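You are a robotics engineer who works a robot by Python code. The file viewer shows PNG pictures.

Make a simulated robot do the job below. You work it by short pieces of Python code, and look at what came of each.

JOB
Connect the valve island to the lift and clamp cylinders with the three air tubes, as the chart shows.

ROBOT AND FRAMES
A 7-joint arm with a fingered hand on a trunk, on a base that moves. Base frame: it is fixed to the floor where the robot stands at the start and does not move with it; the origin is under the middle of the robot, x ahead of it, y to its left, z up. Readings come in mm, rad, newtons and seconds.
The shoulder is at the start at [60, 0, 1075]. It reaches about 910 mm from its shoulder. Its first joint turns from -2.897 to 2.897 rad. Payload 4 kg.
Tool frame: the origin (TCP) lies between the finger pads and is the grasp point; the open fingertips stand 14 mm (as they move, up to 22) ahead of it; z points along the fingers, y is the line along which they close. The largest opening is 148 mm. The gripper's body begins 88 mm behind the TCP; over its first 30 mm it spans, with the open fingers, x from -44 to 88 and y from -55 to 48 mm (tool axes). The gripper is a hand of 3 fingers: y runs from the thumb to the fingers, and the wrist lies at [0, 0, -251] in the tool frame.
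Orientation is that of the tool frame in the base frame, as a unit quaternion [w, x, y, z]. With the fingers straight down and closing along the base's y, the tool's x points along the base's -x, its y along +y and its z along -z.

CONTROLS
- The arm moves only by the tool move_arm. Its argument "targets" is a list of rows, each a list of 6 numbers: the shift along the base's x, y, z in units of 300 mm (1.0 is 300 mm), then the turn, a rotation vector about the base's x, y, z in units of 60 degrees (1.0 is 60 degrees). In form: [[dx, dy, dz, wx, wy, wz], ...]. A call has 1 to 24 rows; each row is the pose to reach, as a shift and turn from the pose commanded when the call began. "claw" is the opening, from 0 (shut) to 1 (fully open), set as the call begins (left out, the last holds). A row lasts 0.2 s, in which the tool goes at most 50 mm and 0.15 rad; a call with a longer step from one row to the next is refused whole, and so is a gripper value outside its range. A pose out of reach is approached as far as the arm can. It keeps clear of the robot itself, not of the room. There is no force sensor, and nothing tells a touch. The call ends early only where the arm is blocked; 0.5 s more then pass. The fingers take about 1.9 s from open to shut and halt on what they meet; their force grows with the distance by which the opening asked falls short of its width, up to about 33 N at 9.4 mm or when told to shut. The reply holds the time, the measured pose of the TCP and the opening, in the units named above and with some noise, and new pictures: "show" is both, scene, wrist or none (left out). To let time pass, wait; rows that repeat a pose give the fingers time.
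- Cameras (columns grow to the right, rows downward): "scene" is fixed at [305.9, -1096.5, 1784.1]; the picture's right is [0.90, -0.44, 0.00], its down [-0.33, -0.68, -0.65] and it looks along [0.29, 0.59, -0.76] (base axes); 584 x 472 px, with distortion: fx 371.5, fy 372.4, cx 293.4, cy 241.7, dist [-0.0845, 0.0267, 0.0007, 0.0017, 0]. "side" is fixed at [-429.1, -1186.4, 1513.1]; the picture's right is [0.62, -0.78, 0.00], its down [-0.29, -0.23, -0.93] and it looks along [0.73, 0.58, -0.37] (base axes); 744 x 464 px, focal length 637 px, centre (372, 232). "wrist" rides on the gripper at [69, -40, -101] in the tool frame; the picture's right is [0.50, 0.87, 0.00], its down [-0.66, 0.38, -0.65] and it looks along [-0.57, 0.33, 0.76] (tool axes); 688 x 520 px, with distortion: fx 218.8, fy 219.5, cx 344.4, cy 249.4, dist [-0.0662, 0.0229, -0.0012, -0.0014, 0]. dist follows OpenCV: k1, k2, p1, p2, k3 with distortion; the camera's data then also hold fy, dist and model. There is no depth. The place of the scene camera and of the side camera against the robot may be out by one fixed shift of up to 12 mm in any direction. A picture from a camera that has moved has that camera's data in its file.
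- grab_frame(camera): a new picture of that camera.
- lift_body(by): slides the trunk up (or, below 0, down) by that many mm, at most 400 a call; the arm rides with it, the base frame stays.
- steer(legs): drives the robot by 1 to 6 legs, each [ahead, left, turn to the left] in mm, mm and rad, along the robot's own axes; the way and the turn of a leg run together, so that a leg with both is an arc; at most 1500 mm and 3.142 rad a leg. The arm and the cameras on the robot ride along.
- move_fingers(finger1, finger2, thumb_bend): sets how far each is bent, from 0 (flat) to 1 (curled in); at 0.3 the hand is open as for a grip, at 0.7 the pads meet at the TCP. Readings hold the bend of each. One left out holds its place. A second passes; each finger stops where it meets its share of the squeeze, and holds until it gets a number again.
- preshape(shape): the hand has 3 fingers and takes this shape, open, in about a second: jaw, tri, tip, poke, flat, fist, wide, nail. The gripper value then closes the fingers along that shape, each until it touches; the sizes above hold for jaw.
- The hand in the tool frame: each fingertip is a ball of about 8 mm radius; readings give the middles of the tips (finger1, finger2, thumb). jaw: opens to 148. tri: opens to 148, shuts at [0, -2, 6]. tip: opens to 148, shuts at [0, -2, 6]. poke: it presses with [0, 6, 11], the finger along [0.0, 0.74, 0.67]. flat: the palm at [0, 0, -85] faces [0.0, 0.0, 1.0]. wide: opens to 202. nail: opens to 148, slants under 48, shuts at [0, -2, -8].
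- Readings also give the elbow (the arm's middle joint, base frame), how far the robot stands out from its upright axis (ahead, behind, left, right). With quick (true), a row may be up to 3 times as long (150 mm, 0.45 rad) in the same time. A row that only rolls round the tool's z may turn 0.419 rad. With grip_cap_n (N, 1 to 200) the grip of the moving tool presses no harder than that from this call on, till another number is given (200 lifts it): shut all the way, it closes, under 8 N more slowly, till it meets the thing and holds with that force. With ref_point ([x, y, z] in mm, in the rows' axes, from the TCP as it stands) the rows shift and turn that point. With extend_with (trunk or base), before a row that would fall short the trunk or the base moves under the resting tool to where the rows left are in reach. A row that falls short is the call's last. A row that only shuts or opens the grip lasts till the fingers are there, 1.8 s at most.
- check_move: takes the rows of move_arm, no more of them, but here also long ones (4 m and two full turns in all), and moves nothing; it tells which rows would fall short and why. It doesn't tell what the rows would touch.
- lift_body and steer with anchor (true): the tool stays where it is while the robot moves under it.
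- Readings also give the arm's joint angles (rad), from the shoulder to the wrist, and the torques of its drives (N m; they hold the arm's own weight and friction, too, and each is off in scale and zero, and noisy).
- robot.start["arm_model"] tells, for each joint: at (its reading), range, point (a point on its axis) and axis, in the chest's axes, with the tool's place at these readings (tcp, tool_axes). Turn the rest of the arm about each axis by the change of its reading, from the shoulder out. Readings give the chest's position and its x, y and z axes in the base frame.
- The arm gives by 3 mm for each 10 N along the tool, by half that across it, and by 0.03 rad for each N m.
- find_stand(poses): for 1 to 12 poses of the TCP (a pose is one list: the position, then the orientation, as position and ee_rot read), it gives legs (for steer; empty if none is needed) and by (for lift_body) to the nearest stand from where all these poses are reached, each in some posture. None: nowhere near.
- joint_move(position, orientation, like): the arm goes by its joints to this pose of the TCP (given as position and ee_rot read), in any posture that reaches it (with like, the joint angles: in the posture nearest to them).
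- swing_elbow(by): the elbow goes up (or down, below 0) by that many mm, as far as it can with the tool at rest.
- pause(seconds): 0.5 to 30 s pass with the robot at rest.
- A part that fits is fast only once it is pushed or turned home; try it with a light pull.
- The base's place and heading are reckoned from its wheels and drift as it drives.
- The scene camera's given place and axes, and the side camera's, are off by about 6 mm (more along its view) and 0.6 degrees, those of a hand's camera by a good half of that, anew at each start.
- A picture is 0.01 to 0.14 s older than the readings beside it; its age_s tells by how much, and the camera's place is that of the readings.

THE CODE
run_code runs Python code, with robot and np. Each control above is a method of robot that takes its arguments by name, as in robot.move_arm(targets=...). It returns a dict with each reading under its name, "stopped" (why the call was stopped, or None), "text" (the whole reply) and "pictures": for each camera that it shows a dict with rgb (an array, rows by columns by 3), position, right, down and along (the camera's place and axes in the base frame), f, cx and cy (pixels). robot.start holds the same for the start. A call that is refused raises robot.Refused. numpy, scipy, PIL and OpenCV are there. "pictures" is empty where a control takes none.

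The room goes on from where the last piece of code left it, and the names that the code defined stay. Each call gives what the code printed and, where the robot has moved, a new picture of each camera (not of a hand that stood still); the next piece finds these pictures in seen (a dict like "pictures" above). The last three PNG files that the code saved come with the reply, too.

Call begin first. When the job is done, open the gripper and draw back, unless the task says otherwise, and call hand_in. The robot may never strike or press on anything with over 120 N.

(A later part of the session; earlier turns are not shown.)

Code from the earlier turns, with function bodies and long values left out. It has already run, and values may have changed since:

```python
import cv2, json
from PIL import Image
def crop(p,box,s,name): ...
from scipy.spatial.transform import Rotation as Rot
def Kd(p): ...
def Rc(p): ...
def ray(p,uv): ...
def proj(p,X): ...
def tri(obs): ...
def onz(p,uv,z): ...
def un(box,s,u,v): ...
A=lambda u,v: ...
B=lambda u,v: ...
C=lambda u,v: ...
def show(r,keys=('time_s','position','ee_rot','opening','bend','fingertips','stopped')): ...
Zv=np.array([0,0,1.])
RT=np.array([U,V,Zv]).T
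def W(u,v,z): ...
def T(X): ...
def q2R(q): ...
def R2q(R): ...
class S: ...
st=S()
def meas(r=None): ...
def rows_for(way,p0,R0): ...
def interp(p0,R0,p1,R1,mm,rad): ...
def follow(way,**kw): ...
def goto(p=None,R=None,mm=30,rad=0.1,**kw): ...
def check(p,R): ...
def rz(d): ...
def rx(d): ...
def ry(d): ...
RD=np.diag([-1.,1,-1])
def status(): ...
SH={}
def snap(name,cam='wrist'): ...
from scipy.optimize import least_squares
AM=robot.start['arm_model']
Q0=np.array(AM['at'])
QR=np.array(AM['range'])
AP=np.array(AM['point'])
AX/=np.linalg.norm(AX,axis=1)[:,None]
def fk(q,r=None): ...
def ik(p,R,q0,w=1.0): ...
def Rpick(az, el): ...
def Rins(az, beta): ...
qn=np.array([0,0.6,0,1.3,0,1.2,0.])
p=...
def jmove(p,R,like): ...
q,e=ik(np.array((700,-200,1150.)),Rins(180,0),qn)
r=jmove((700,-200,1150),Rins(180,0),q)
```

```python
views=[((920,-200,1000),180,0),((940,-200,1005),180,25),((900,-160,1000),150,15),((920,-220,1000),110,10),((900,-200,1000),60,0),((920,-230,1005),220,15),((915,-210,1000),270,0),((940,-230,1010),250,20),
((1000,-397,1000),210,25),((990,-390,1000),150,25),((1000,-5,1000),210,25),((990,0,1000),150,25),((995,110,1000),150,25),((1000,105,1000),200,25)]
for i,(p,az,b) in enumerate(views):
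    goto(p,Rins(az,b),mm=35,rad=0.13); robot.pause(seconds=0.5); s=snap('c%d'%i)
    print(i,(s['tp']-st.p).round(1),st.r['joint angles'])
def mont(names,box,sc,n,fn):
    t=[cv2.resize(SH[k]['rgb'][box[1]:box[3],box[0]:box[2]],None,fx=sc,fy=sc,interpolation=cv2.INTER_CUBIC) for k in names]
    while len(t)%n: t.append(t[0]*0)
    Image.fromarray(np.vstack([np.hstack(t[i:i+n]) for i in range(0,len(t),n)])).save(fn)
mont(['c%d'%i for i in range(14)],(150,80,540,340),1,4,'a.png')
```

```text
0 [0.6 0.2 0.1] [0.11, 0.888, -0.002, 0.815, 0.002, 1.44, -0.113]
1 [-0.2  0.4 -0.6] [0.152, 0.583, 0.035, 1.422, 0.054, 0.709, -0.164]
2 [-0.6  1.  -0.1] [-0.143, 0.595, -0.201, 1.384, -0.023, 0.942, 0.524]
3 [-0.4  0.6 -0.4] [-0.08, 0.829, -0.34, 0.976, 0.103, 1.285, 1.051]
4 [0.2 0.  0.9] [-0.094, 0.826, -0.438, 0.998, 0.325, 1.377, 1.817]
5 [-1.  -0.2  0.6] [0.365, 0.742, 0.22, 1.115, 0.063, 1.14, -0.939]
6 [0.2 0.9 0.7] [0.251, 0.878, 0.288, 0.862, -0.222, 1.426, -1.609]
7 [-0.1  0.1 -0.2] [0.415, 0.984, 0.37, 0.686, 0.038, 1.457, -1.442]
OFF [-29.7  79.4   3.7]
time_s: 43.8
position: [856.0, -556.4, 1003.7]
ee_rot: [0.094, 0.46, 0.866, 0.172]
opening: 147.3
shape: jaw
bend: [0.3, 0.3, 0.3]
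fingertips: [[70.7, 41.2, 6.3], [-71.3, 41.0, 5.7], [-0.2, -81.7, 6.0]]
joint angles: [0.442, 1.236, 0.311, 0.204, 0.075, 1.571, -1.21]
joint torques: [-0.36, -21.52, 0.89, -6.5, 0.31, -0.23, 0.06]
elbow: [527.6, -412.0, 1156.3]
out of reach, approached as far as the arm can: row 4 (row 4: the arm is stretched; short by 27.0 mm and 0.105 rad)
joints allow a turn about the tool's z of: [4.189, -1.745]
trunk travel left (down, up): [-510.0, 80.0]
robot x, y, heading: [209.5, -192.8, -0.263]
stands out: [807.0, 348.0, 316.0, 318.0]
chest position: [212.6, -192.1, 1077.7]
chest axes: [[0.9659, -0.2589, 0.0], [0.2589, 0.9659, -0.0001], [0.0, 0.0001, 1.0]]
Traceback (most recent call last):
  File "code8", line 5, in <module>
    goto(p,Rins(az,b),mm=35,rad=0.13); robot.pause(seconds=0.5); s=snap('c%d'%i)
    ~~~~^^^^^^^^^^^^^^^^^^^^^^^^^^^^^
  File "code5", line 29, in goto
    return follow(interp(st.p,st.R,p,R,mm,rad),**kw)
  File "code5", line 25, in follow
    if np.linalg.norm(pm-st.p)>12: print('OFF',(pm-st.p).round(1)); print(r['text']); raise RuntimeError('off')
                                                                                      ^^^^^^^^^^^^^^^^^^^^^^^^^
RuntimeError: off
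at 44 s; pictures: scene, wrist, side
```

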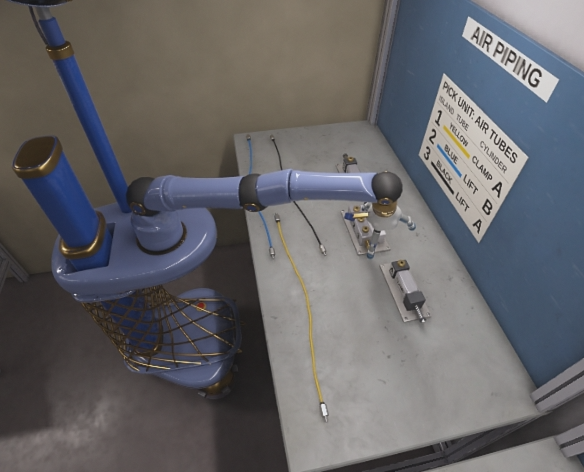

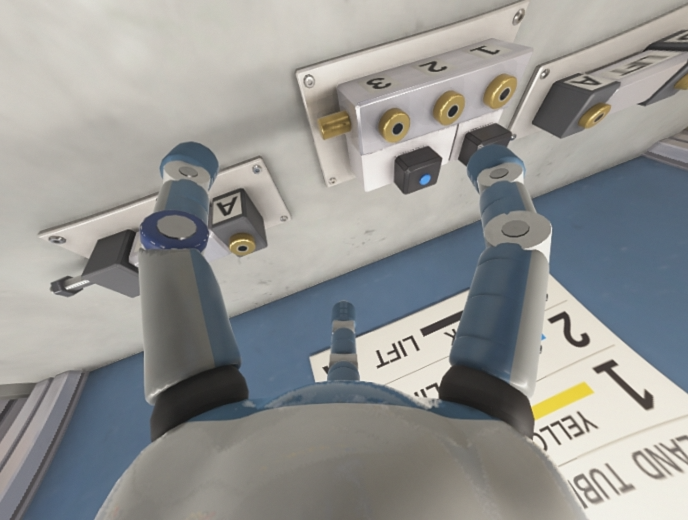

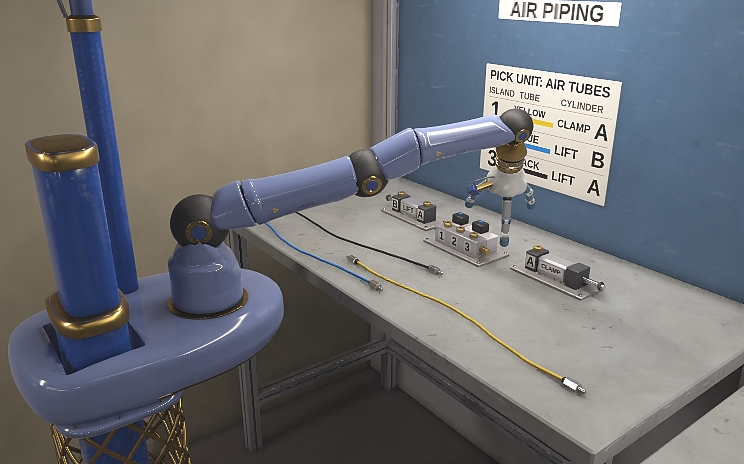

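```python
st.p,st.R=meas()
goto((880,-260,1040),Rins(200,20)); status()
def drive(legs):
    pm0,Rm0=meas(); r=robot.steer(legs=legs); st.r=r; st.p,st.R=meas(); print(r['stopped'],r['robot x, y, heading']); return r
drive([[45,0,0]]); robot.pause(seconds=1); 
def follow(way,**kw):
    i=0
    while i<len(way):
        j=i
        while j<len(way) and j-i<24 and np.linalg.norm(Rot.from_matrix(way[j][1]@st.R.T).as_rotvec())<2.5: j+=1
        ch=way[i:j]
        r=robot.move_arm(targets=rows_for(ch,st.p,st.R),**kw); st.r=r; kw.pop('claw',None)
        if r['stopped'] or 'out of reach' in r['text']:
            print('STOPPED',r['stopped']); print(r['text']); st.p,st.R=meas(r); raise RuntimeError('stopped')
        st.p,st.R=ch[-1][0].copy(),ch[-1][1].copy(); i=j
        pm,Rm=meas(r)
        if np.linalg.norm(pm-st.p)>12: print('OFF',(pm-st.p).round(1)); print(r['text']); raise RuntimeError('off')
    return r
views2=[((940,-200,1005),180,25),((930,-220,1005),220,15),((920,-200,1000),130,10),((995,-397,1000),190,25),((985,-390,1000),140,25),((1000,-10,1015),210,25),((990,0,1000),150,25),((990,110,1000),170,25),((995,105,1000),220,25),((900,-200,1000),80,0)]
for i,(p,az,b) in enumerate(views2):
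    goto(p,Rins(az,b),mm=35,rad=0.13); robot.pause(seconds=0.5); s=snap('d%d'%i)
    print(i,(s['tp']-st.p).round(1),st.r['joint angles'],st.r['chest position'])
def mont(names,box,sc,n,fn):
    t=[cv2.resize(SH[k]['rgb'][box[1]:box[3],box[0]:box[2]],None,fx=sc,fy=sc,interpolation=cv2.INTER_CUBIC) for k in names]
    while len(t)%n: t.append(t[0]*0)
    Image.fromarray(np.vstack([np.hstack(t[i:i+n]) for i in range(0,len(t),n)])).save(fn)
mont(['c%d'%i for i in range(8)]+['d%d'%i for i in range(10)],(150,80,540,340),1,4,'a.png')
```

```text
t 45.5 p [ 880.2 -259.2 1039.9] err [ 0.2  0.8 -0.1] rot err deg [-0.12 -0.18  0.06] 
 q [0.456, 0.503, 0.209, 1.436, 0.129, 0.927, -0.702] elbow [ 490. -211. 1356.] 
 open 147.3 [0.3, 0.3, 0.3] [[70.7, 41.2, 6.3], [-71.3, 41.0, 5.7], [-0.2, -81.7, 6.0]]
None [258.4, -206.1, -0.259]
0 [-0.   0.2  0.8] [0.195, 0.457, 0.072, 1.644, 0.054, 0.607, -0.178] [255.3, -205.4, 1077.4]
1 [-0.3  0.5  1. ] [0.426, 0.623, 0.291, 1.344, 0.042, 1.031, -0.922] [255.4, -205.1, 1077.4]
2 [-0.2  0.1  1. ] [-0.063, 0.606, -0.195, 1.356, -0.009, 1.065, 0.78] [255.5, -205.3, 1077.4]
3 [-0.   0.6  1.4] [0.59, 0.864, 0.218, 0.96, 0.115, 0.981, -0.707] [255.4, -205.0, 1077.4]
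4 [ 0.6 -0.2  0.2] [0.211, 0.768, -0.225, 1.14, 0.014, 0.834, 0.349] [255.4, -205.4, 1077.4]
5 [0.  0.7 1.3] [0.023, 0.681, 0.258, 1.253, -0.01, 0.817, -0.374] [255.5, -205.4, 1077.4]
6 [-0.   0.5  0.9] [-0.489, 0.75, -0.278, 1.182, -0.161, 0.935, 0.913] [255.5, -205.3, 1077.4]
7 [-0.3 -0.2  0.4] [-0.543, 0.806, -0.155, 1.059, -0.173, 0.935, 0.703] [255.6, -205.3, 1077.4]
8 [-1.6  0.5 -0.3] [-0.14, 0.785, 0.297, 1.122, -0.058, 0.846, -0.365] [255.6, -205.0, 1077.4]
9 [0.1 0.8 1. ] [-0.11, 0.658, -0.375, 1.292, 0.237, 1.237, 1.473] [255.5, -205.2, 1077.4]
at 74 s; pictures: scene, wrist, side, a.png
```

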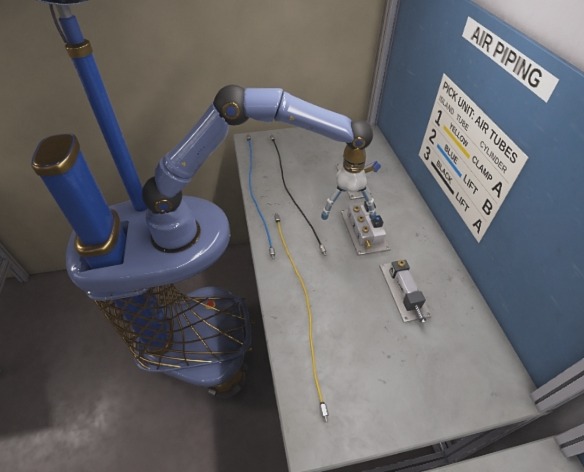

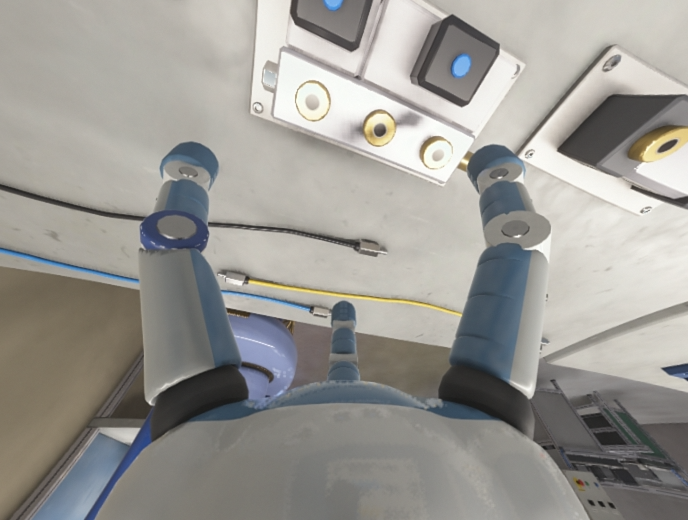

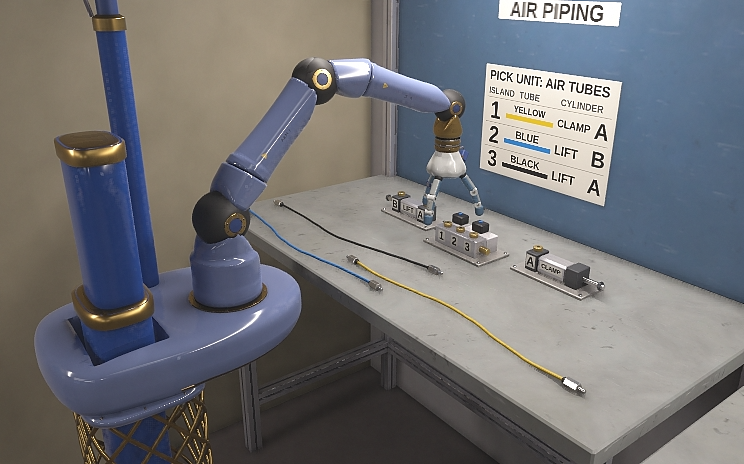

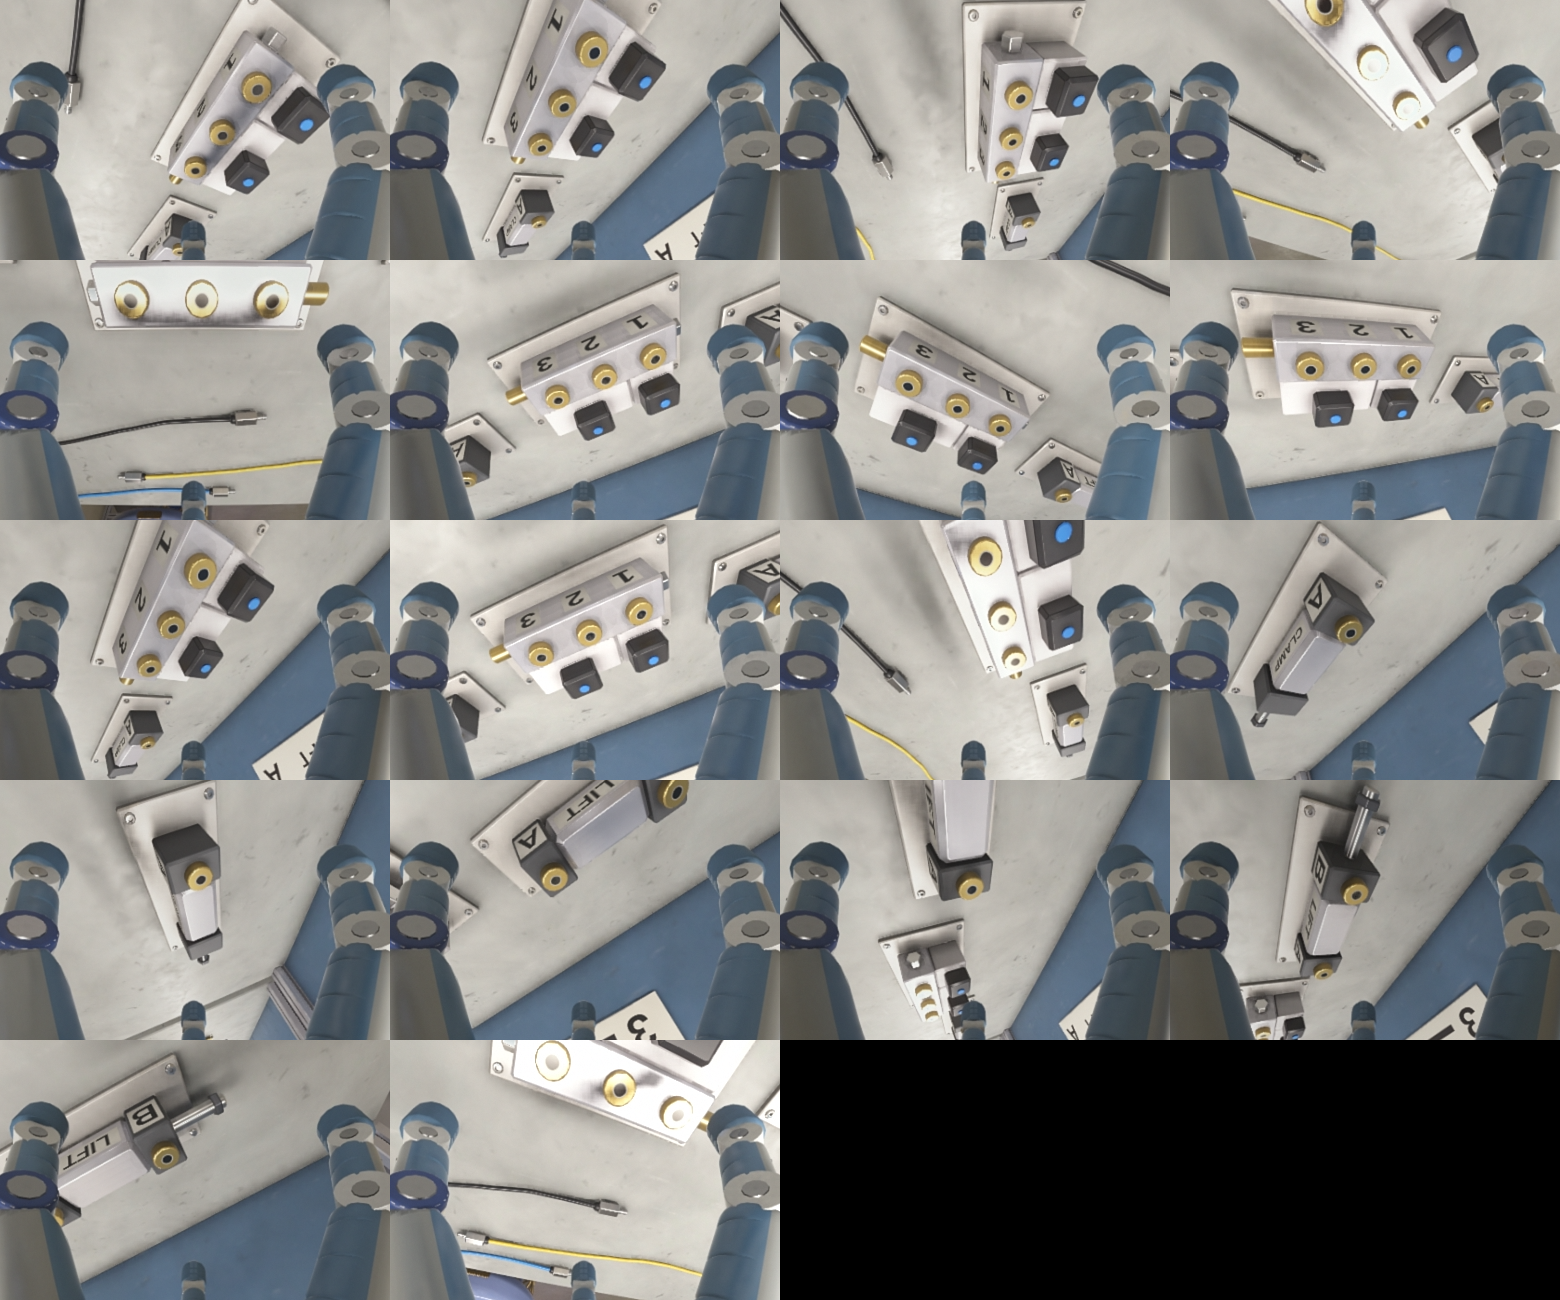

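```python
from scipy import ndimage as ndi
def holes(rgb):
    f=rgb.astype(float); yel=(f[...,0]+f[...,1])/2-f[...,2]
    lum=f.mean(2)
    m=(yel>0.25*lum+8)&(f[...,0]>f[...,1])
    fill=ndi.binary_fill_holes(m); h=fill&~m
    lab,n=ndi.label(h); out=[]
    for k in range(1,n+1):
        a=(lab==k)
        if not 12<a.sum()<400: continue
        mn=lum[a].min(); ring=ndi.binary_dilation(a,iterations=2)&~a
        lr=np.median(lum[ring])
        if mn>lr*0.6: continue
        th=mn+0.6*(lr-mn)
        w=np.clip((th-lum)/(0.35*(lr-mn)),0,1)*ndi.binary_dilation(a)
        yy,xx=np.mgrid[:rgb.shape[0],:rgb.shape[1]]
        out.append(((w*xx).sum()/w.sum(),(w*yy).sum()/w.sum(),w.sum()))
    return out
def blues(rgb):
    f=rgb.astype(float); b=f[...,2]-f[...,0]
    lab,n=ndi.label((b>90)&(f[...,2]>150)); out=[]
    yy,xx=np.mgrid[:rgb.shape[0],:rgb.shape[1]]
    for k in range(1,n+1):
        a=lab==k
        if not 25<a.sum()<500: continue
        w=np.clip((b-30)/90,0,1)*ndi.binary_dilation(a)
        out.append(((w*xx).sum()/w.sum(),(w*yy).sum()/w.sum(),w.sum()))
    return out
L0={'1':(951.5,-154.8,931),'2':(951.9,-200.4,931),'3':(951.8,-247,931),'CA':(1011,-396.7,931),'LA':(1012,-5.6,931),'LB':(1013.7,109.8,931)}
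names=['s1']+['c%d'%i for i in range(8)]+['d%d'%i for i in range(10)]
DET={k:(holes(SH[k]['rgb']),blues(SH[k]['rgb'])) for k in names}
OBS=[]
for k in names:
    s=SH[k]
    for l,X in L0.items():
        if (np.array(X)-s['position'])@s['along']<50: continue
        uv=proj(s,X)[0]
        c=[(np.hypot(h[0]-uv[0],h[1]-uv[1]),h) for h in DET[k][0]]
        if c and min(c)[0]<20:
            h=min(c)[1]; OBS.append((k,l,np.array(h[:2]))); print(k,l,np.round(h,1),(np.array(h[:2])-uv).round(1),onz(s,h[:2],931).round(1))
    print('   blue',k,[onz(s,h[:2],955).round(0) for h in DET[k][1]])
# nominal mount
Ms=[(s['tR'].T@(s['position']-s['tp']),s['tR'].T@Rc(s).T) for s in (SH[k] for k in names)]
print(np.array([m[0] for m in Ms]).round(1))
```

```text
s1 1 [378.4 232.8  34. ] [-3.8  3.2] [ 956.7 -155.8  931. ]
s1 2 [336.6 212.   41.7] [-6.4  1.7] [ 956.5 -204.8  931. ]
s1 3 [287.5 188.3  54.9] [-9.5  1. ] [ 956.8 -254.   931. ]
   blue s1 [array([ 995., -232.,  955.]), array([ 995., -161.,  955.])]
c0 1 [407.2 169.6  78. ] [-2.1 12.8] [ 956.6 -163.4  931. ]
c0 2 [372.2 215.4  51.8] [-3.5 12.7] [ 956.7 -212.7  931. ]
c0 3 [345.  250.6  34.3] [-3.4 11.9] [ 956.7 -262.2  931. ]
   blue c0 [array([ 996., -160.,  955.]), array([ 997., -232.,  955.])]
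c1 1 [354.2 132.8  82.6] [ 1.7 13.5] [ 958.1 -162.2  931. ]
c1 2 [323.9 187.   50.6] [ 0.1 13. ] [ 957.9 -211.6  931. ]
c1 3 [301.3 228.1  31.3] [ 0.  11.6] [ 957.9 -261.1  931. ]
   blue c1 [array([ 995., -159.,  955.]), array([ 995., -229.,  955.])]
c2 1 [390.4 178.5  51.3] [ 3.8 12.1] [ 956.9 -166.3  931. ]
c2 2 [382.2 222.   27.2] [ 2.4 11.1] [ 956.6 -215.4  931. ]
   blue c2 [array([ 996., -158.,  955.]), array([ 995., -228.,  955.])]
   blue c3 [array([ 994., -159.,  955.]), array([ 995., -229.,  955.]), array([ 755., -108.,  955.])]
   blue c4 [array([ 996., -158.,  955.]), array([ 996., -228.,  955.])]
c5 1 [415.1 179.1  40.3] [-1.6  8.1] [ 959.4 -157.   931. ]
c5 2 [365.6 200.   38.7] [-4.   8.7] [ 959.5 -206.3  931. ]
c5 3 [317.8 220.3  32.9] [-5.   9.2] [ 959.6 -255.6  931. ]
   blue c5 [array([ 995., -161.,  955.]), array([ 995., -231.,  955.])]
c6 1 [369.8 248.7  30. ] [-4.3  4.8] [ 958.9 -154.9  931. ]
c6 2 [327.1 228.8  39.1] [-6.8  3.7] [ 958.9 -203.9  931. ]
c6 3 [277.6 206.2  51.1] [-9.2  3.4] [ 959.  -252.8  931. ]
c6 CA [ 71.6 182.2  60.3] [-19.1   4.3] [1023.6 -410.7  931. ]
   blue c6 [array([ 996., -231.,  955.]), array([ 996., -160.,  955.])]
c7 1 [390.8 189.3  30.5] [-1.1  5.7] [ 958.1 -153.4  931. ]
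c7 2 [344.9 189.2  42.4] [-3.8  5.7] [ 957.9 -202.8  931. ]
c7 3 [290.3 189.7  55. ] [-6.5  6.3] [ 957.9 -252.3  931. ]
c7 CA [ 97.9 258.5  53.3] [-15.3  10.7] [1022.4 -411.9  931. ]
   blue c7 [array([ 995., -161.,  955.]), array([ 995., -232.,  955.])]
d0 1 [352.7 134.3  81.6] [ 2.3 13.7] [ 958.7 -162.2  931. ]
d0 2 [322.6 188.4  49.8] [ 0.7 13.4] [ 958.7 -211.9  931. ]
d0 3 [300.1 229.3  29.9] [ 0.5 11.9] [ 958.5 -261.5  931. ]
   blue d0 [array([ 996., -159.,  955.]), array([ 996., -230.,  955.])]
d1 1 [401.  174.2  45. ] [-3.   8.1] [ 958.1 -158.5  931. ]
d1 2 [349.9 196.   42.1] [-5.3  8.4] [ 957.9 -207.4  931. ]
d1 3 [301.  217.5  38.9] [-6.1  8.9] [ 958.1 -256.4  931. ]
   blue d1 [array([ 994., -161.,  955.]), array([ 994., -231.,  955.])]
   blue d2 [array([ 995., -159.,  955.]), array([ 995., -230.,  955.])]
d3 CA [330.3 192.9  42.5] [ 2.1 12.3] [1020.7 -405.5  931. ]
   blue d3 []
d4 CA [350.6 179.6  52.2] [ 8.4 11.3] [1016.8 -410.3  931. ]
   blue d4 []
d5 1 [113.5 248.9  77. ] [-8.9 15.3] [ 955.2 -174.1  931. ]
d5 2 [ 77.1 280.1  65.3] [-11.1  15.5] [ 955.1 -223.6  931. ]
d5 LA [315.3 180.1  49.7] [-4.2 12.2] [1019.4  -15.   931. ]
d5 LB [436.6  92.4  63.9] [-4.8 11.1] [1019.4  105.   931. ]
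   blue d5 [array([ 996., -231.,  955.])]
d6 LA [341.5 189.5  48.5] [ 2.9 15.3] [1015.   -21.5  931. ]
   blue d6 [array([766., -77., 955.])]
d7 LB [336.1 195.   44.5] [-4.2 18.8] [1016.8   91.1  931. ]
   blue d7 [array([-640., 2031.,  955.])]
d8 LB [316.7 198.7  42.5] [-7.8 12.1] [1021.3   99.1  931. ]
   blue d8 [array([ 996., -160.,  955.])]
   blue d9 [array([ 992., -161.,  955.]), array([ 995., -230.,  955.]), array([744.,  33., 955.]), array([ 758., -184.,  955.])]
[[  71.2  -41.2 -102.1]
 [  67.3  -40.3 -102.4]
 [  67.5  -39.9 -101.9]
 [  68.1  -38.1  -99.7]
 [  67.2  -39.7 -100.5]
 [  67.8  -39.   -99.1]
 [  67.7  -40.6 -101.5]
 [  69.4  -41.1  -99.6]
 [  69.5  -42.3 -103.2]
 [  68.8  -40.1 -100.7]
 [  68.3  -41.5  -99.6]
 [  67.8  -40.3 -100.7]
 [  68.1  -41.1 -100.9]
 [  68.3  -38.9 -100.5]
 [  66.6  -40.6 -100. ]
 [  67.4  -40.2  -99.8]
 [  67.8  -40.7 -101.7]
 [  67.3  -37.9 -101.1]
 [  67.9  -39.   -98.7]]
at 74 s; pictures: none, as the robot has not moved
```

```python
BL={'b1':(995,-160,955),'b2':(995,-230,955)}
OB=list(OBS)
for k in names:
    for h in DET[k][1]:
        X=onz(SH[k],h[:2],955)
        for l,Y in BL.items():
            if np.linalg.norm(X-Y)<6 and 5<h[1]: OB.append((k,l,np.array(h[:2])))
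LM0={**L0,**BL}; LN=list(LM0)
M_t=np.array([69,-40,-101.]); M_R=Rot.from_matrix(np.array([m[1] for m in Ms])).mean().as_matrix()
print(M_R.T.round(4))
def toolpose(s,src):
    if src=='cam':
        R=Rot.from_matrix(Rc(s).T).as_matrix()@M_R.T; return s['position']-R@M_t,R
    if src=='tcp': return s['tp'],s['tR']
    if src=='cmd': return s['cmd']
KW,DW=Kd(SH['s1'])
def projc(c,R,X):
    return cv2.projectPoints((np.atleast_2d(X)-c)@R,np.zeros(3),np.zeros(3),KW,DW)[0][:,0]
def fit(src,ob):
    def res(x):
        out=[]
        for k,l,uv in ob:
            p,R=toolpose(SH[k],src); X=x[10+3*LN.index(l):13+3*LN.index(l)]
            if k[0] in 'cs': X=rz(x[9])@(X-[950,-200,0])+[950,-200,0]+x[6:9]
            out.append(projc(p+R@(M_t+x[:3]),R@M_R@Rot.from_rotvec(x[3:6]).as_matrix(),X)[0]-uv)
        return np.r_[np.ravel(out),x[:3]/10,x[3:6]/0.02]
    x0=np.r_[np.zeros(10),np.ravel([LM0[l] for l in LN])]
    s=least_squares(res,x0,loss='soft_l1',f_scale=1.0)
    print(src,'rms',np.sqrt(np.mean(s.fun[:-6]**2)).round(2),'mount',s.x[:3].round(2),np.degrees(s.x[3:6]).round(2),'shift',s.x[6:10].round(2))
    print({l:s.x[10+3*i:13+3*i].round(1).tolist() for i,l in enumerate(LN)})
    return s
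FS={src:fit(src,OB) for src in('cam','tcp','cmd')}
for i in range(5):
    robot.pause(seconds=0.5); s=snap('tmp'); print(s['tp'].round(1),np.degrees(Rot.from_matrix(s['tR']@st.R.T).as_rotvec()).round(2),toolpose(s,'cam')[0].round(1),np.degrees(Rot.from_matrix(toolpose(s,'cam')[1]@st.R.T).as_rotvec()).round(2),fk(st.r['joint angles'])[0].round(1))
```

```text
[[ 5.002e-01  8.659e-01 -7.000e-04]
 [-6.551e-01  3.780e-01 -6.542e-01]
 [-5.662e-01  3.277e-01  7.563e-01]]
cam rms 0.9 mount [ 0.6  -0.23 -0.6 ] [-0.14  0.16  0.17] shift [ 0.47  0.27 -0.51 -0.3 ]
{'1': [951.2, -160.2, 942.1], '2': [951.2, -206.7, 941.9], '3': [952.0, -253.3, 941.0], 'CA': [1014.4, -402.4, 939.9], 'LA': [1011.4, -12.8, 942.0], 'LB': [1010.9, 99.3, 942.7], 'b1': [995.7, -159.1, 955.4], 'b2': [996.0, -230.4, 955.2]}
tcp rms 0.69 mount [-0.12  0.55 -0.89] [-0.08  0.2  -0.15] shift [ 0.08  0.93 -1.02  0.11]
{'1': [951.7, -159.9, 943.9], '2': [951.8, -205.9, 943.9], '3': [952.0, -251.8, 944.0], 'CA': [1013.4, -399.5, 943.4], 'LA': [1010.6, -10.9, 944.8], 'LB': [1009.5, 100.5, 944.4], 'b1': [996.4, -159.1, 956.6], 'b2': [996.9, -230.0, 956.7]}
cmd rms 0.57 mount [-0.2  -0.26 -1.99] [-0.11  0.41 -0.09] shift [-0.05  1.33  0.7  -0.15]
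{'1': [951.6, -160.3, 943.3], '2': [952.0, -206.3, 943.2], '3': [952.0, -252.2, 943.5], 'CA': [1012.6, -399.9, 943.1], 'LA': [1010.6, -11.6, 944.0], 'LB': [1009.7, 100.3, 944.3], 'b1': [996.4, -159.4, 956.5], 'b2': [997.2, -230.3, 956.1]}
[ 900.1 -199.2 1001. ] [-0.11 -0.   -0.06] [ 898.7 -200.1  999. ] [-0.22  0.06 -0.  ] [ 899.6 -198.8  999.4]
[ 900.1 -199.2 1001. ] [-0.11 -0.   -0.06] [ 898.7 -200.1  999. ] [-0.22  0.06 -0.  ] [ 899.6 -198.8  999.4]
[ 900.1 -199.2 1001. ] [-0.11 -0.   -0.06] [ 898.7 -200.1  999. ] [-0.22  0.06 -0.  ] [ 899.6 -198.8  999.4]
[ 900.1 -199.2 1001. ] [-0.11 -0.   -0.06] [ 898.7 -200.1  999. ] [-0.22  0.06 -0.  ] [ 899.6 -198.8  999.4]
[ 900.1 -199.2 1001. ] [-0.11 -0.   -0.06] [ 898.7 -200.1  999. ] [-0.22  0.06 -0.  ] [ 899.6 -198.8  999.4]
at 77 s; pictures: scene, wrist, side
```

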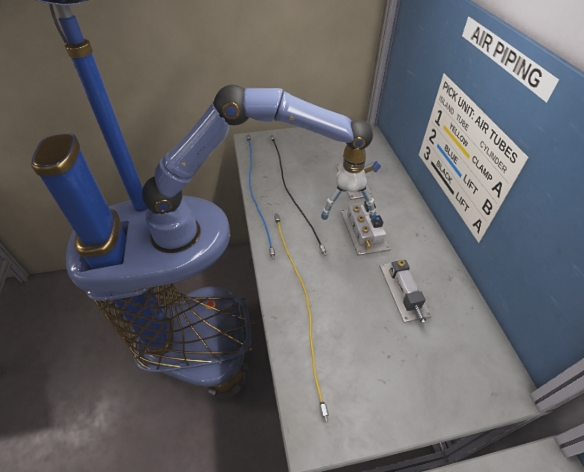

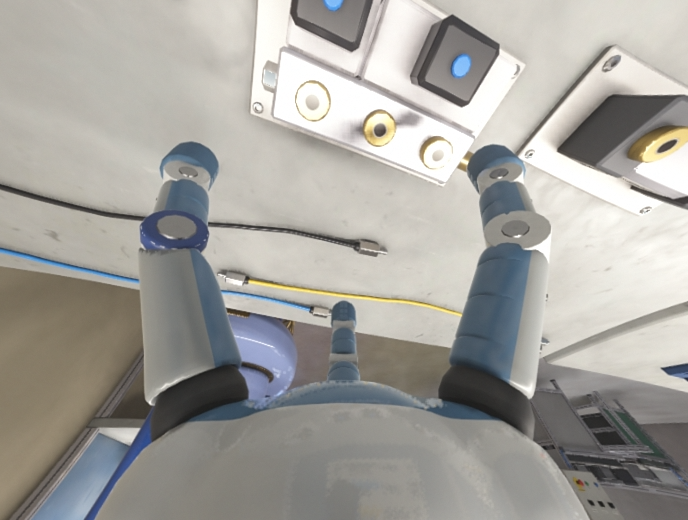

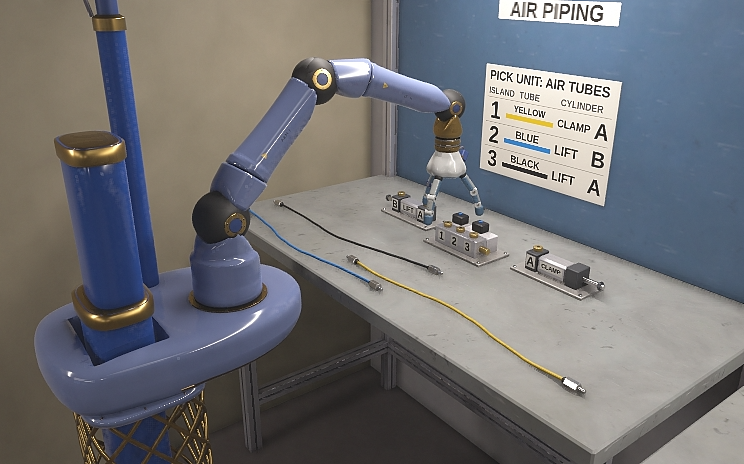

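```python
x=FS['cmd'].x
C_t=M_t+x[:3]; C_R=M_R@Rot.from_rotvec(x[3:6]).as_matrix()
PORT={l:x[10+3*i:13+3*i].copy() for i,l in enumerate(LN)}
def setcam(s,src='cmd'):
    p,R=s['cmd'] if src=='cmd' else (s['tp'],s['tR'])
    s['position']=p+R@C_t; Rr=R@C_R; s['right'],s['down'],s['along']=Rr[:,0],Rr[:,1],Rr[:,2]; return s
for k in names: setcam(SH[k])
def look(name,wait=0.5,src='cmd'):
    if wait: robot.pause(seconds=wait)
    return setcam(snap(name),src)
goto((813,-262,960),Rins(150,0)); goto((813,-262,915),Rins(150,0),claw=0.6); look('p0')
goto((813,-262,915),Rins(240,0)); look('p1')
goto((813,-262,915),Rins(300,0)); look('p2')
goto((813,-262,925),Rpick(-90,60)); look('p3'); status()
mont(['p0','p1','p2','p3'],(270,140,420,290),5,2,'a.png')
```

```text
t 90.7 p [ 812.4 -261.9  924.9] err [-0.6  0.1 -0.1] rot err deg [0.05 0.2  0.09] 
 q [0.087, 0.534, 0.101, 1.838, -0.747, 0.925, -1.068] elbow [ 561. -145. 1350.] 
 open 88.2 [0.46, 0.46, 0.46] [[45.7, 25.7, 6.2], [-45.6, 27.3, 6.1], [0.3, -52.0, 5.7]]
at 91 s; pictures: scene, wrist, side, a.png
```

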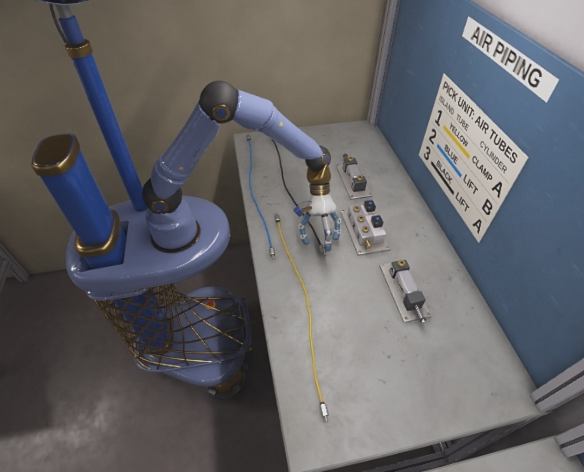

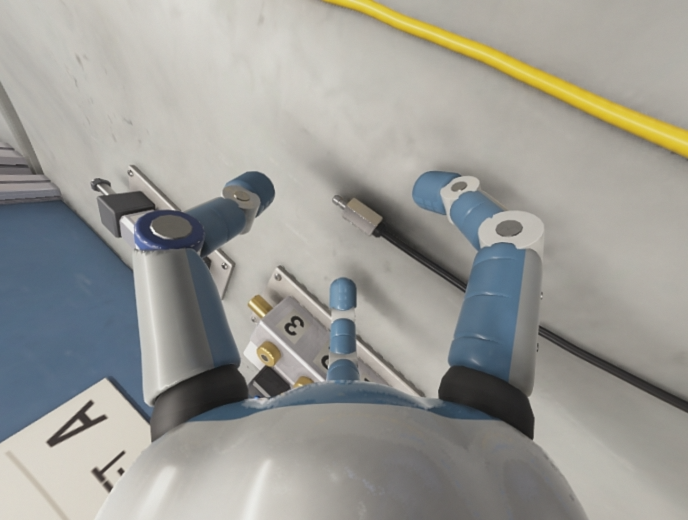

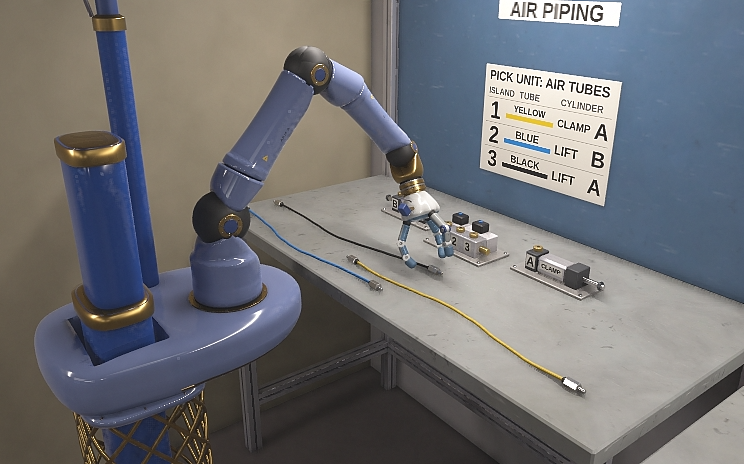

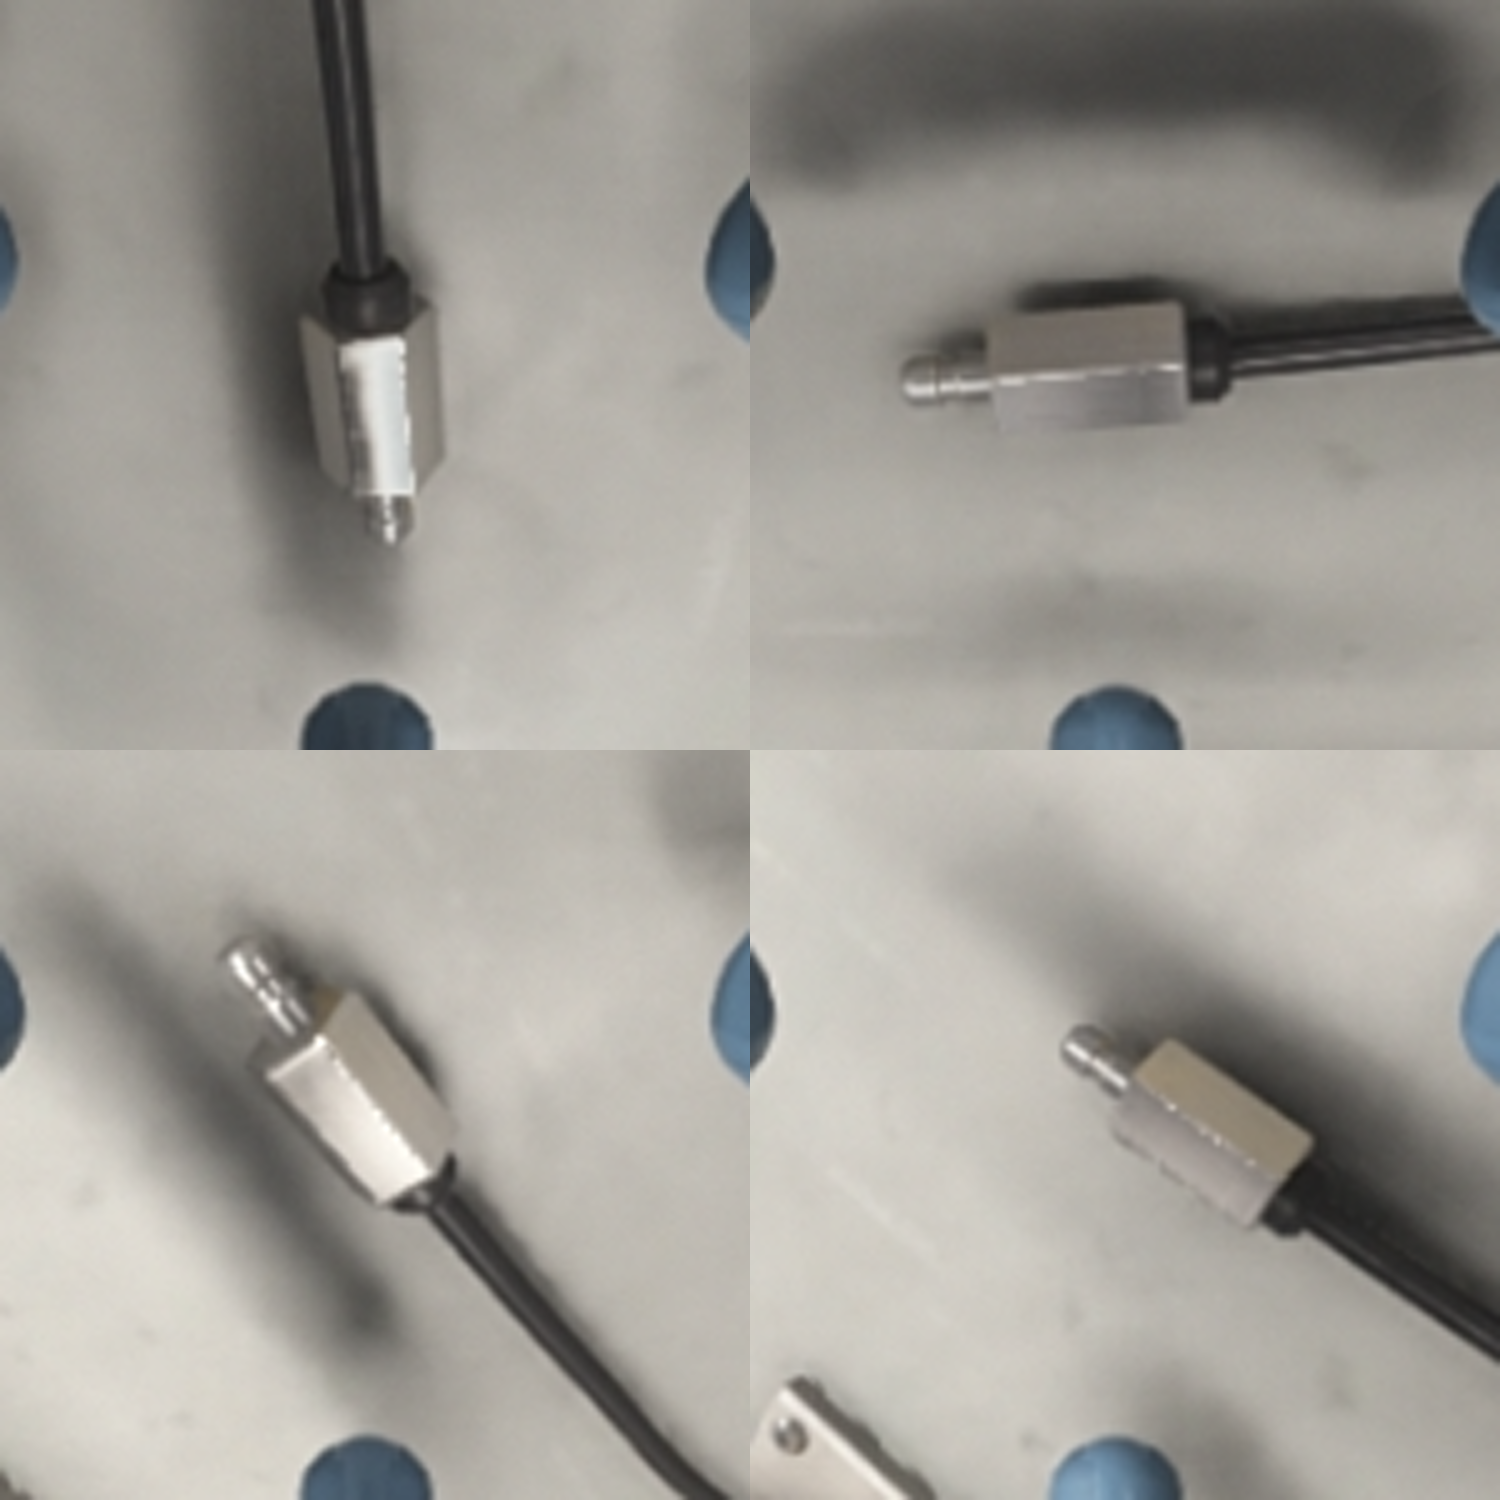

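```python
def mm_(names,box,sc,n):
    w=(box[2]-box[0])*sc;h=(box[3]-box[1])*sc
    def f(u,v):
        i=int(v//h)*n+int(u//w); return SH[names[i]],un(box,sc,u%w,v%h)
    return f
m=mm_(['p0','p1','p2','p3'],(270,140,420,290),5,2)
Cn={'front near':[(356,494),(997,381),(322,1037),(1135,1085)],'rear near':[(341,342),(1185,368),(437,1160),(1282,1178)],
'front far':[(415,494),(1001,432),(268,1078),(1113,1132)],'rear far':[(405,336),(1185,420),(383,1203),(1250,1226)],
'front side':[(322,470),(987,318),(352,992),(1168,1038)],'rear side':[(300,316),(1185,300),(458,1125),(1314,1138)],
'tipball':[(388,520),(923,381),(246,962),(1083,1047)],'tube':[(365,275),(1228,358),(432,1205),(1300,1215)]}
CX={}
for k,v in Cn.items():
    X,e=tri([m(*a) for a in v]);CX[k]=X;print(k,X.round(1),e)
```

```text
front near [ 810.9 -278.1  895. ] [0.6, 0.1, 0.6, 0.5]
rear near [ 808.3 -253.8  894. ] [1.3, 1.2, 1.7, 0.8]
front far [ 819.  -277.4  895.6] [0.8, 0.7, 0.1, 1.1]
rear far [ 816.7 -252.8  894.9] [0.9, 0.4, 0.6, 0.7]
front side [ 805.6 -279.3  888.1] [0.5, 0.3, 0.3, 0.5]
rear side [ 803.3 -253.9  887.2] [0.8, 0.6, 0.3, 0.4]
tipball [ 815.5 -289.2  887.8] [0.5, 0.1, 0.3, 0.3]
tube [ 811.6 -247.2  890.3] [0.8, 1.2, 1.0, 0.9]
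at 91 s; pictures: none, as the robot has not moved
```

```python
HR=9.0;HL=25.5;SL=14.0;SR=3.2
def plug_lines(F,d,up):
    # F: centre of the front face, d: stem direction, up: normal of one flat
    d=d/np.linalg.norm(d);up=up-d*(up@d);up/=np.linalg.norm(up);sd=np.cross(up,d)
    ring=lambda c,r,n,ph=0:np.array([c+r*(np.cos(a)*sd+np.sin(a)*up) for a in np.linspace(0,2*np.pi,n+1)+ph])
    a=ring(F,HR,6);b=ring(F-d*HL,HR,6)
    L=[a,b]+[np.array([a[i],b[i]]) for i in range(6)]
    L+=[ring(F+d*(SL-3),SR,16),ring(F-d*(HL+5.5),5.5,16),np.array([F+d*SL,F-d*(HL+40)])]
    return L
def overlay(s,box,sc,lines=(),balls=(),col=(255,0,0),tips=False):
    im=cv2.resize(s['rgb'][box[1]:box[3],box[0]:box[2]],None,fx=sc,fy=sc,interpolation=cv2.INTER_CUBIC).copy()
    tr=lambda uv:((uv-np.array(box[:2])+.5)*sc-.5)
    for L in lines: cv2.polylines(im,[(tr(proj(s,L))*16).astype(np.int32)],False,col,1,cv2.LINE_AA,4)
    balls=list(balls)
    if tips: balls+=[(s['cmd'][0]+s['cmd'][1]@t,8) for t in s['tips']]
    for c,r in balls:
        v=c-s['position'];v/=np.linalg.norm(v);e1=np.cross(v,s['down']);e1/=np.linalg.norm(e1);e2=np.cross(v,e1)
        L=np.array([c+r*(np.cos(a)*e1+np.sin(a)*e2) for a in np.linspace(0,2*np.pi,33)])
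        cv2.polylines(im,[(tr(proj(s,L))*16).astype(np.int32)],False,(0,255,0),1,cv2.LINE_AA,4)
    return im
def grid(t,n,fn):
    t=list(t)
    while len(t)%n: t.append(t[0]*0)
    Image.fromarray(np.vstack([np.hstack(t[i:i+n]) for i in range(0,len(t),n)])).save(fn)
d=np.array([2.4,-25,0]);d/=np.linalg.norm(d);F=np.array([814.6,-278.2,887.7])
grid([overlay(SH[k],(230,160,460,310),3.4,plug_lines(F,d,Zv),tips=True) for k in('p0','p1','p2','p3')],2,'a.png')
```

```text
at 91 s; pictures: a.png
```

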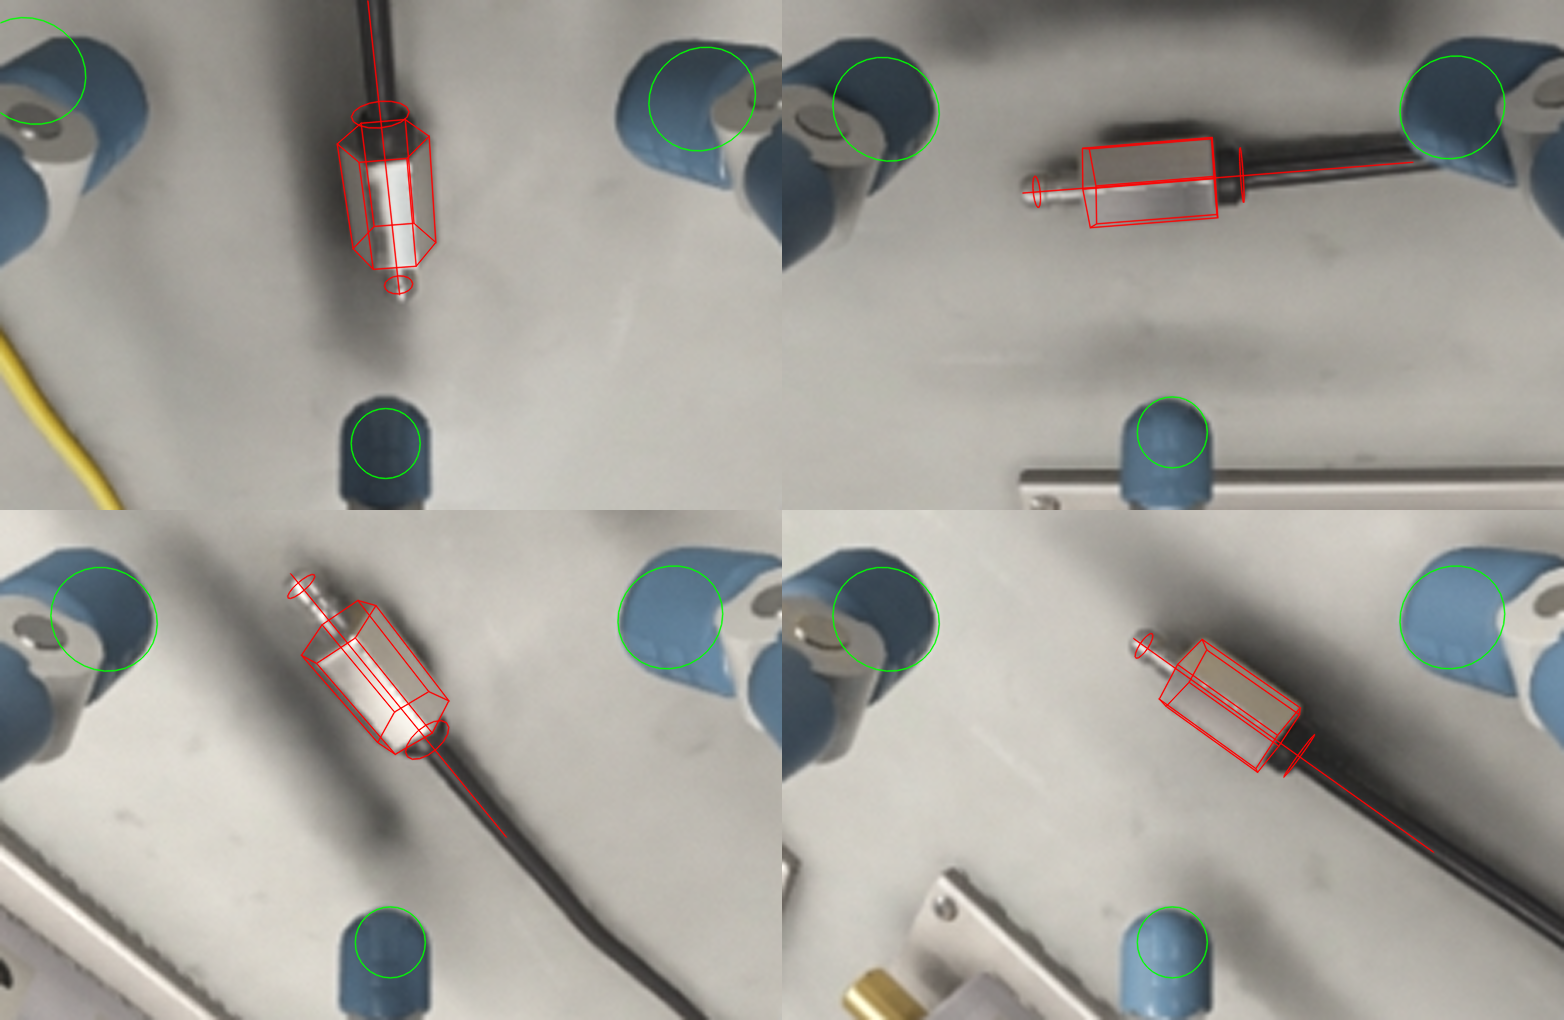

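```python
def pause(t=0.5):
    st.r=robot.pause(seconds=t); return st.r
def look(name,wait=0.5,src='cmd'):
    if wait: pause(wait)
    return setcam(snap(name),src)
def fingers(**k):
    st.r=robot.move_fingers(**k); print('tips',st.r['fingertips'],st.r['bend']); return st.r
def pickpose(F,d,g=19.5,beta=30,dz=0):
    az=np.degrees(np.arctan2(d[1],d[0])); R=Rpick(az,beta)
    return F-d*g-R@np.array([0,9.8,6.])+[0,0,dz],R
pk,Rk=pickpose(F,d)
print(pk)
goto(pk+[0,0,45],Rk,claw=0.3); goto(pk+[0,0,15],Rk,mm=10); s=look('g0',1.0); status(); print(st.r['joint torques'])
sd=snap('side','side')
grid([overlay(s,(230,140,460,310),4,plug_lines(F,d,Zv),tips=True),overlay(sd,(350,190,465,275+0),8)],2,'a.png')
```

```text
[ 812.70826648 -258.49444253  899.18704896]
t 94.9 p [ 812.4 -257.1  914.3] err [-0.3  1.4  0.1] rot err deg [ 0.33 -0.26 -0.08] 
 q [-0.237, 0.73, -0.038, 1.902, -1.189, 1.148, -0.562] elbow [ 605.  -74. 1305.] 
 open 44.9 [0.58, 0.58, 0.58] [[26.5, 14.9, 5.4], [-25.9, 15.0, 5.0], [-0.3, -29.7, 5.5]]
[0.13, -15.63, -0.56, -4.16, -0.41, 0.82, 0.02]
at 95 s; pictures: scene, wrist, side, a.png
```

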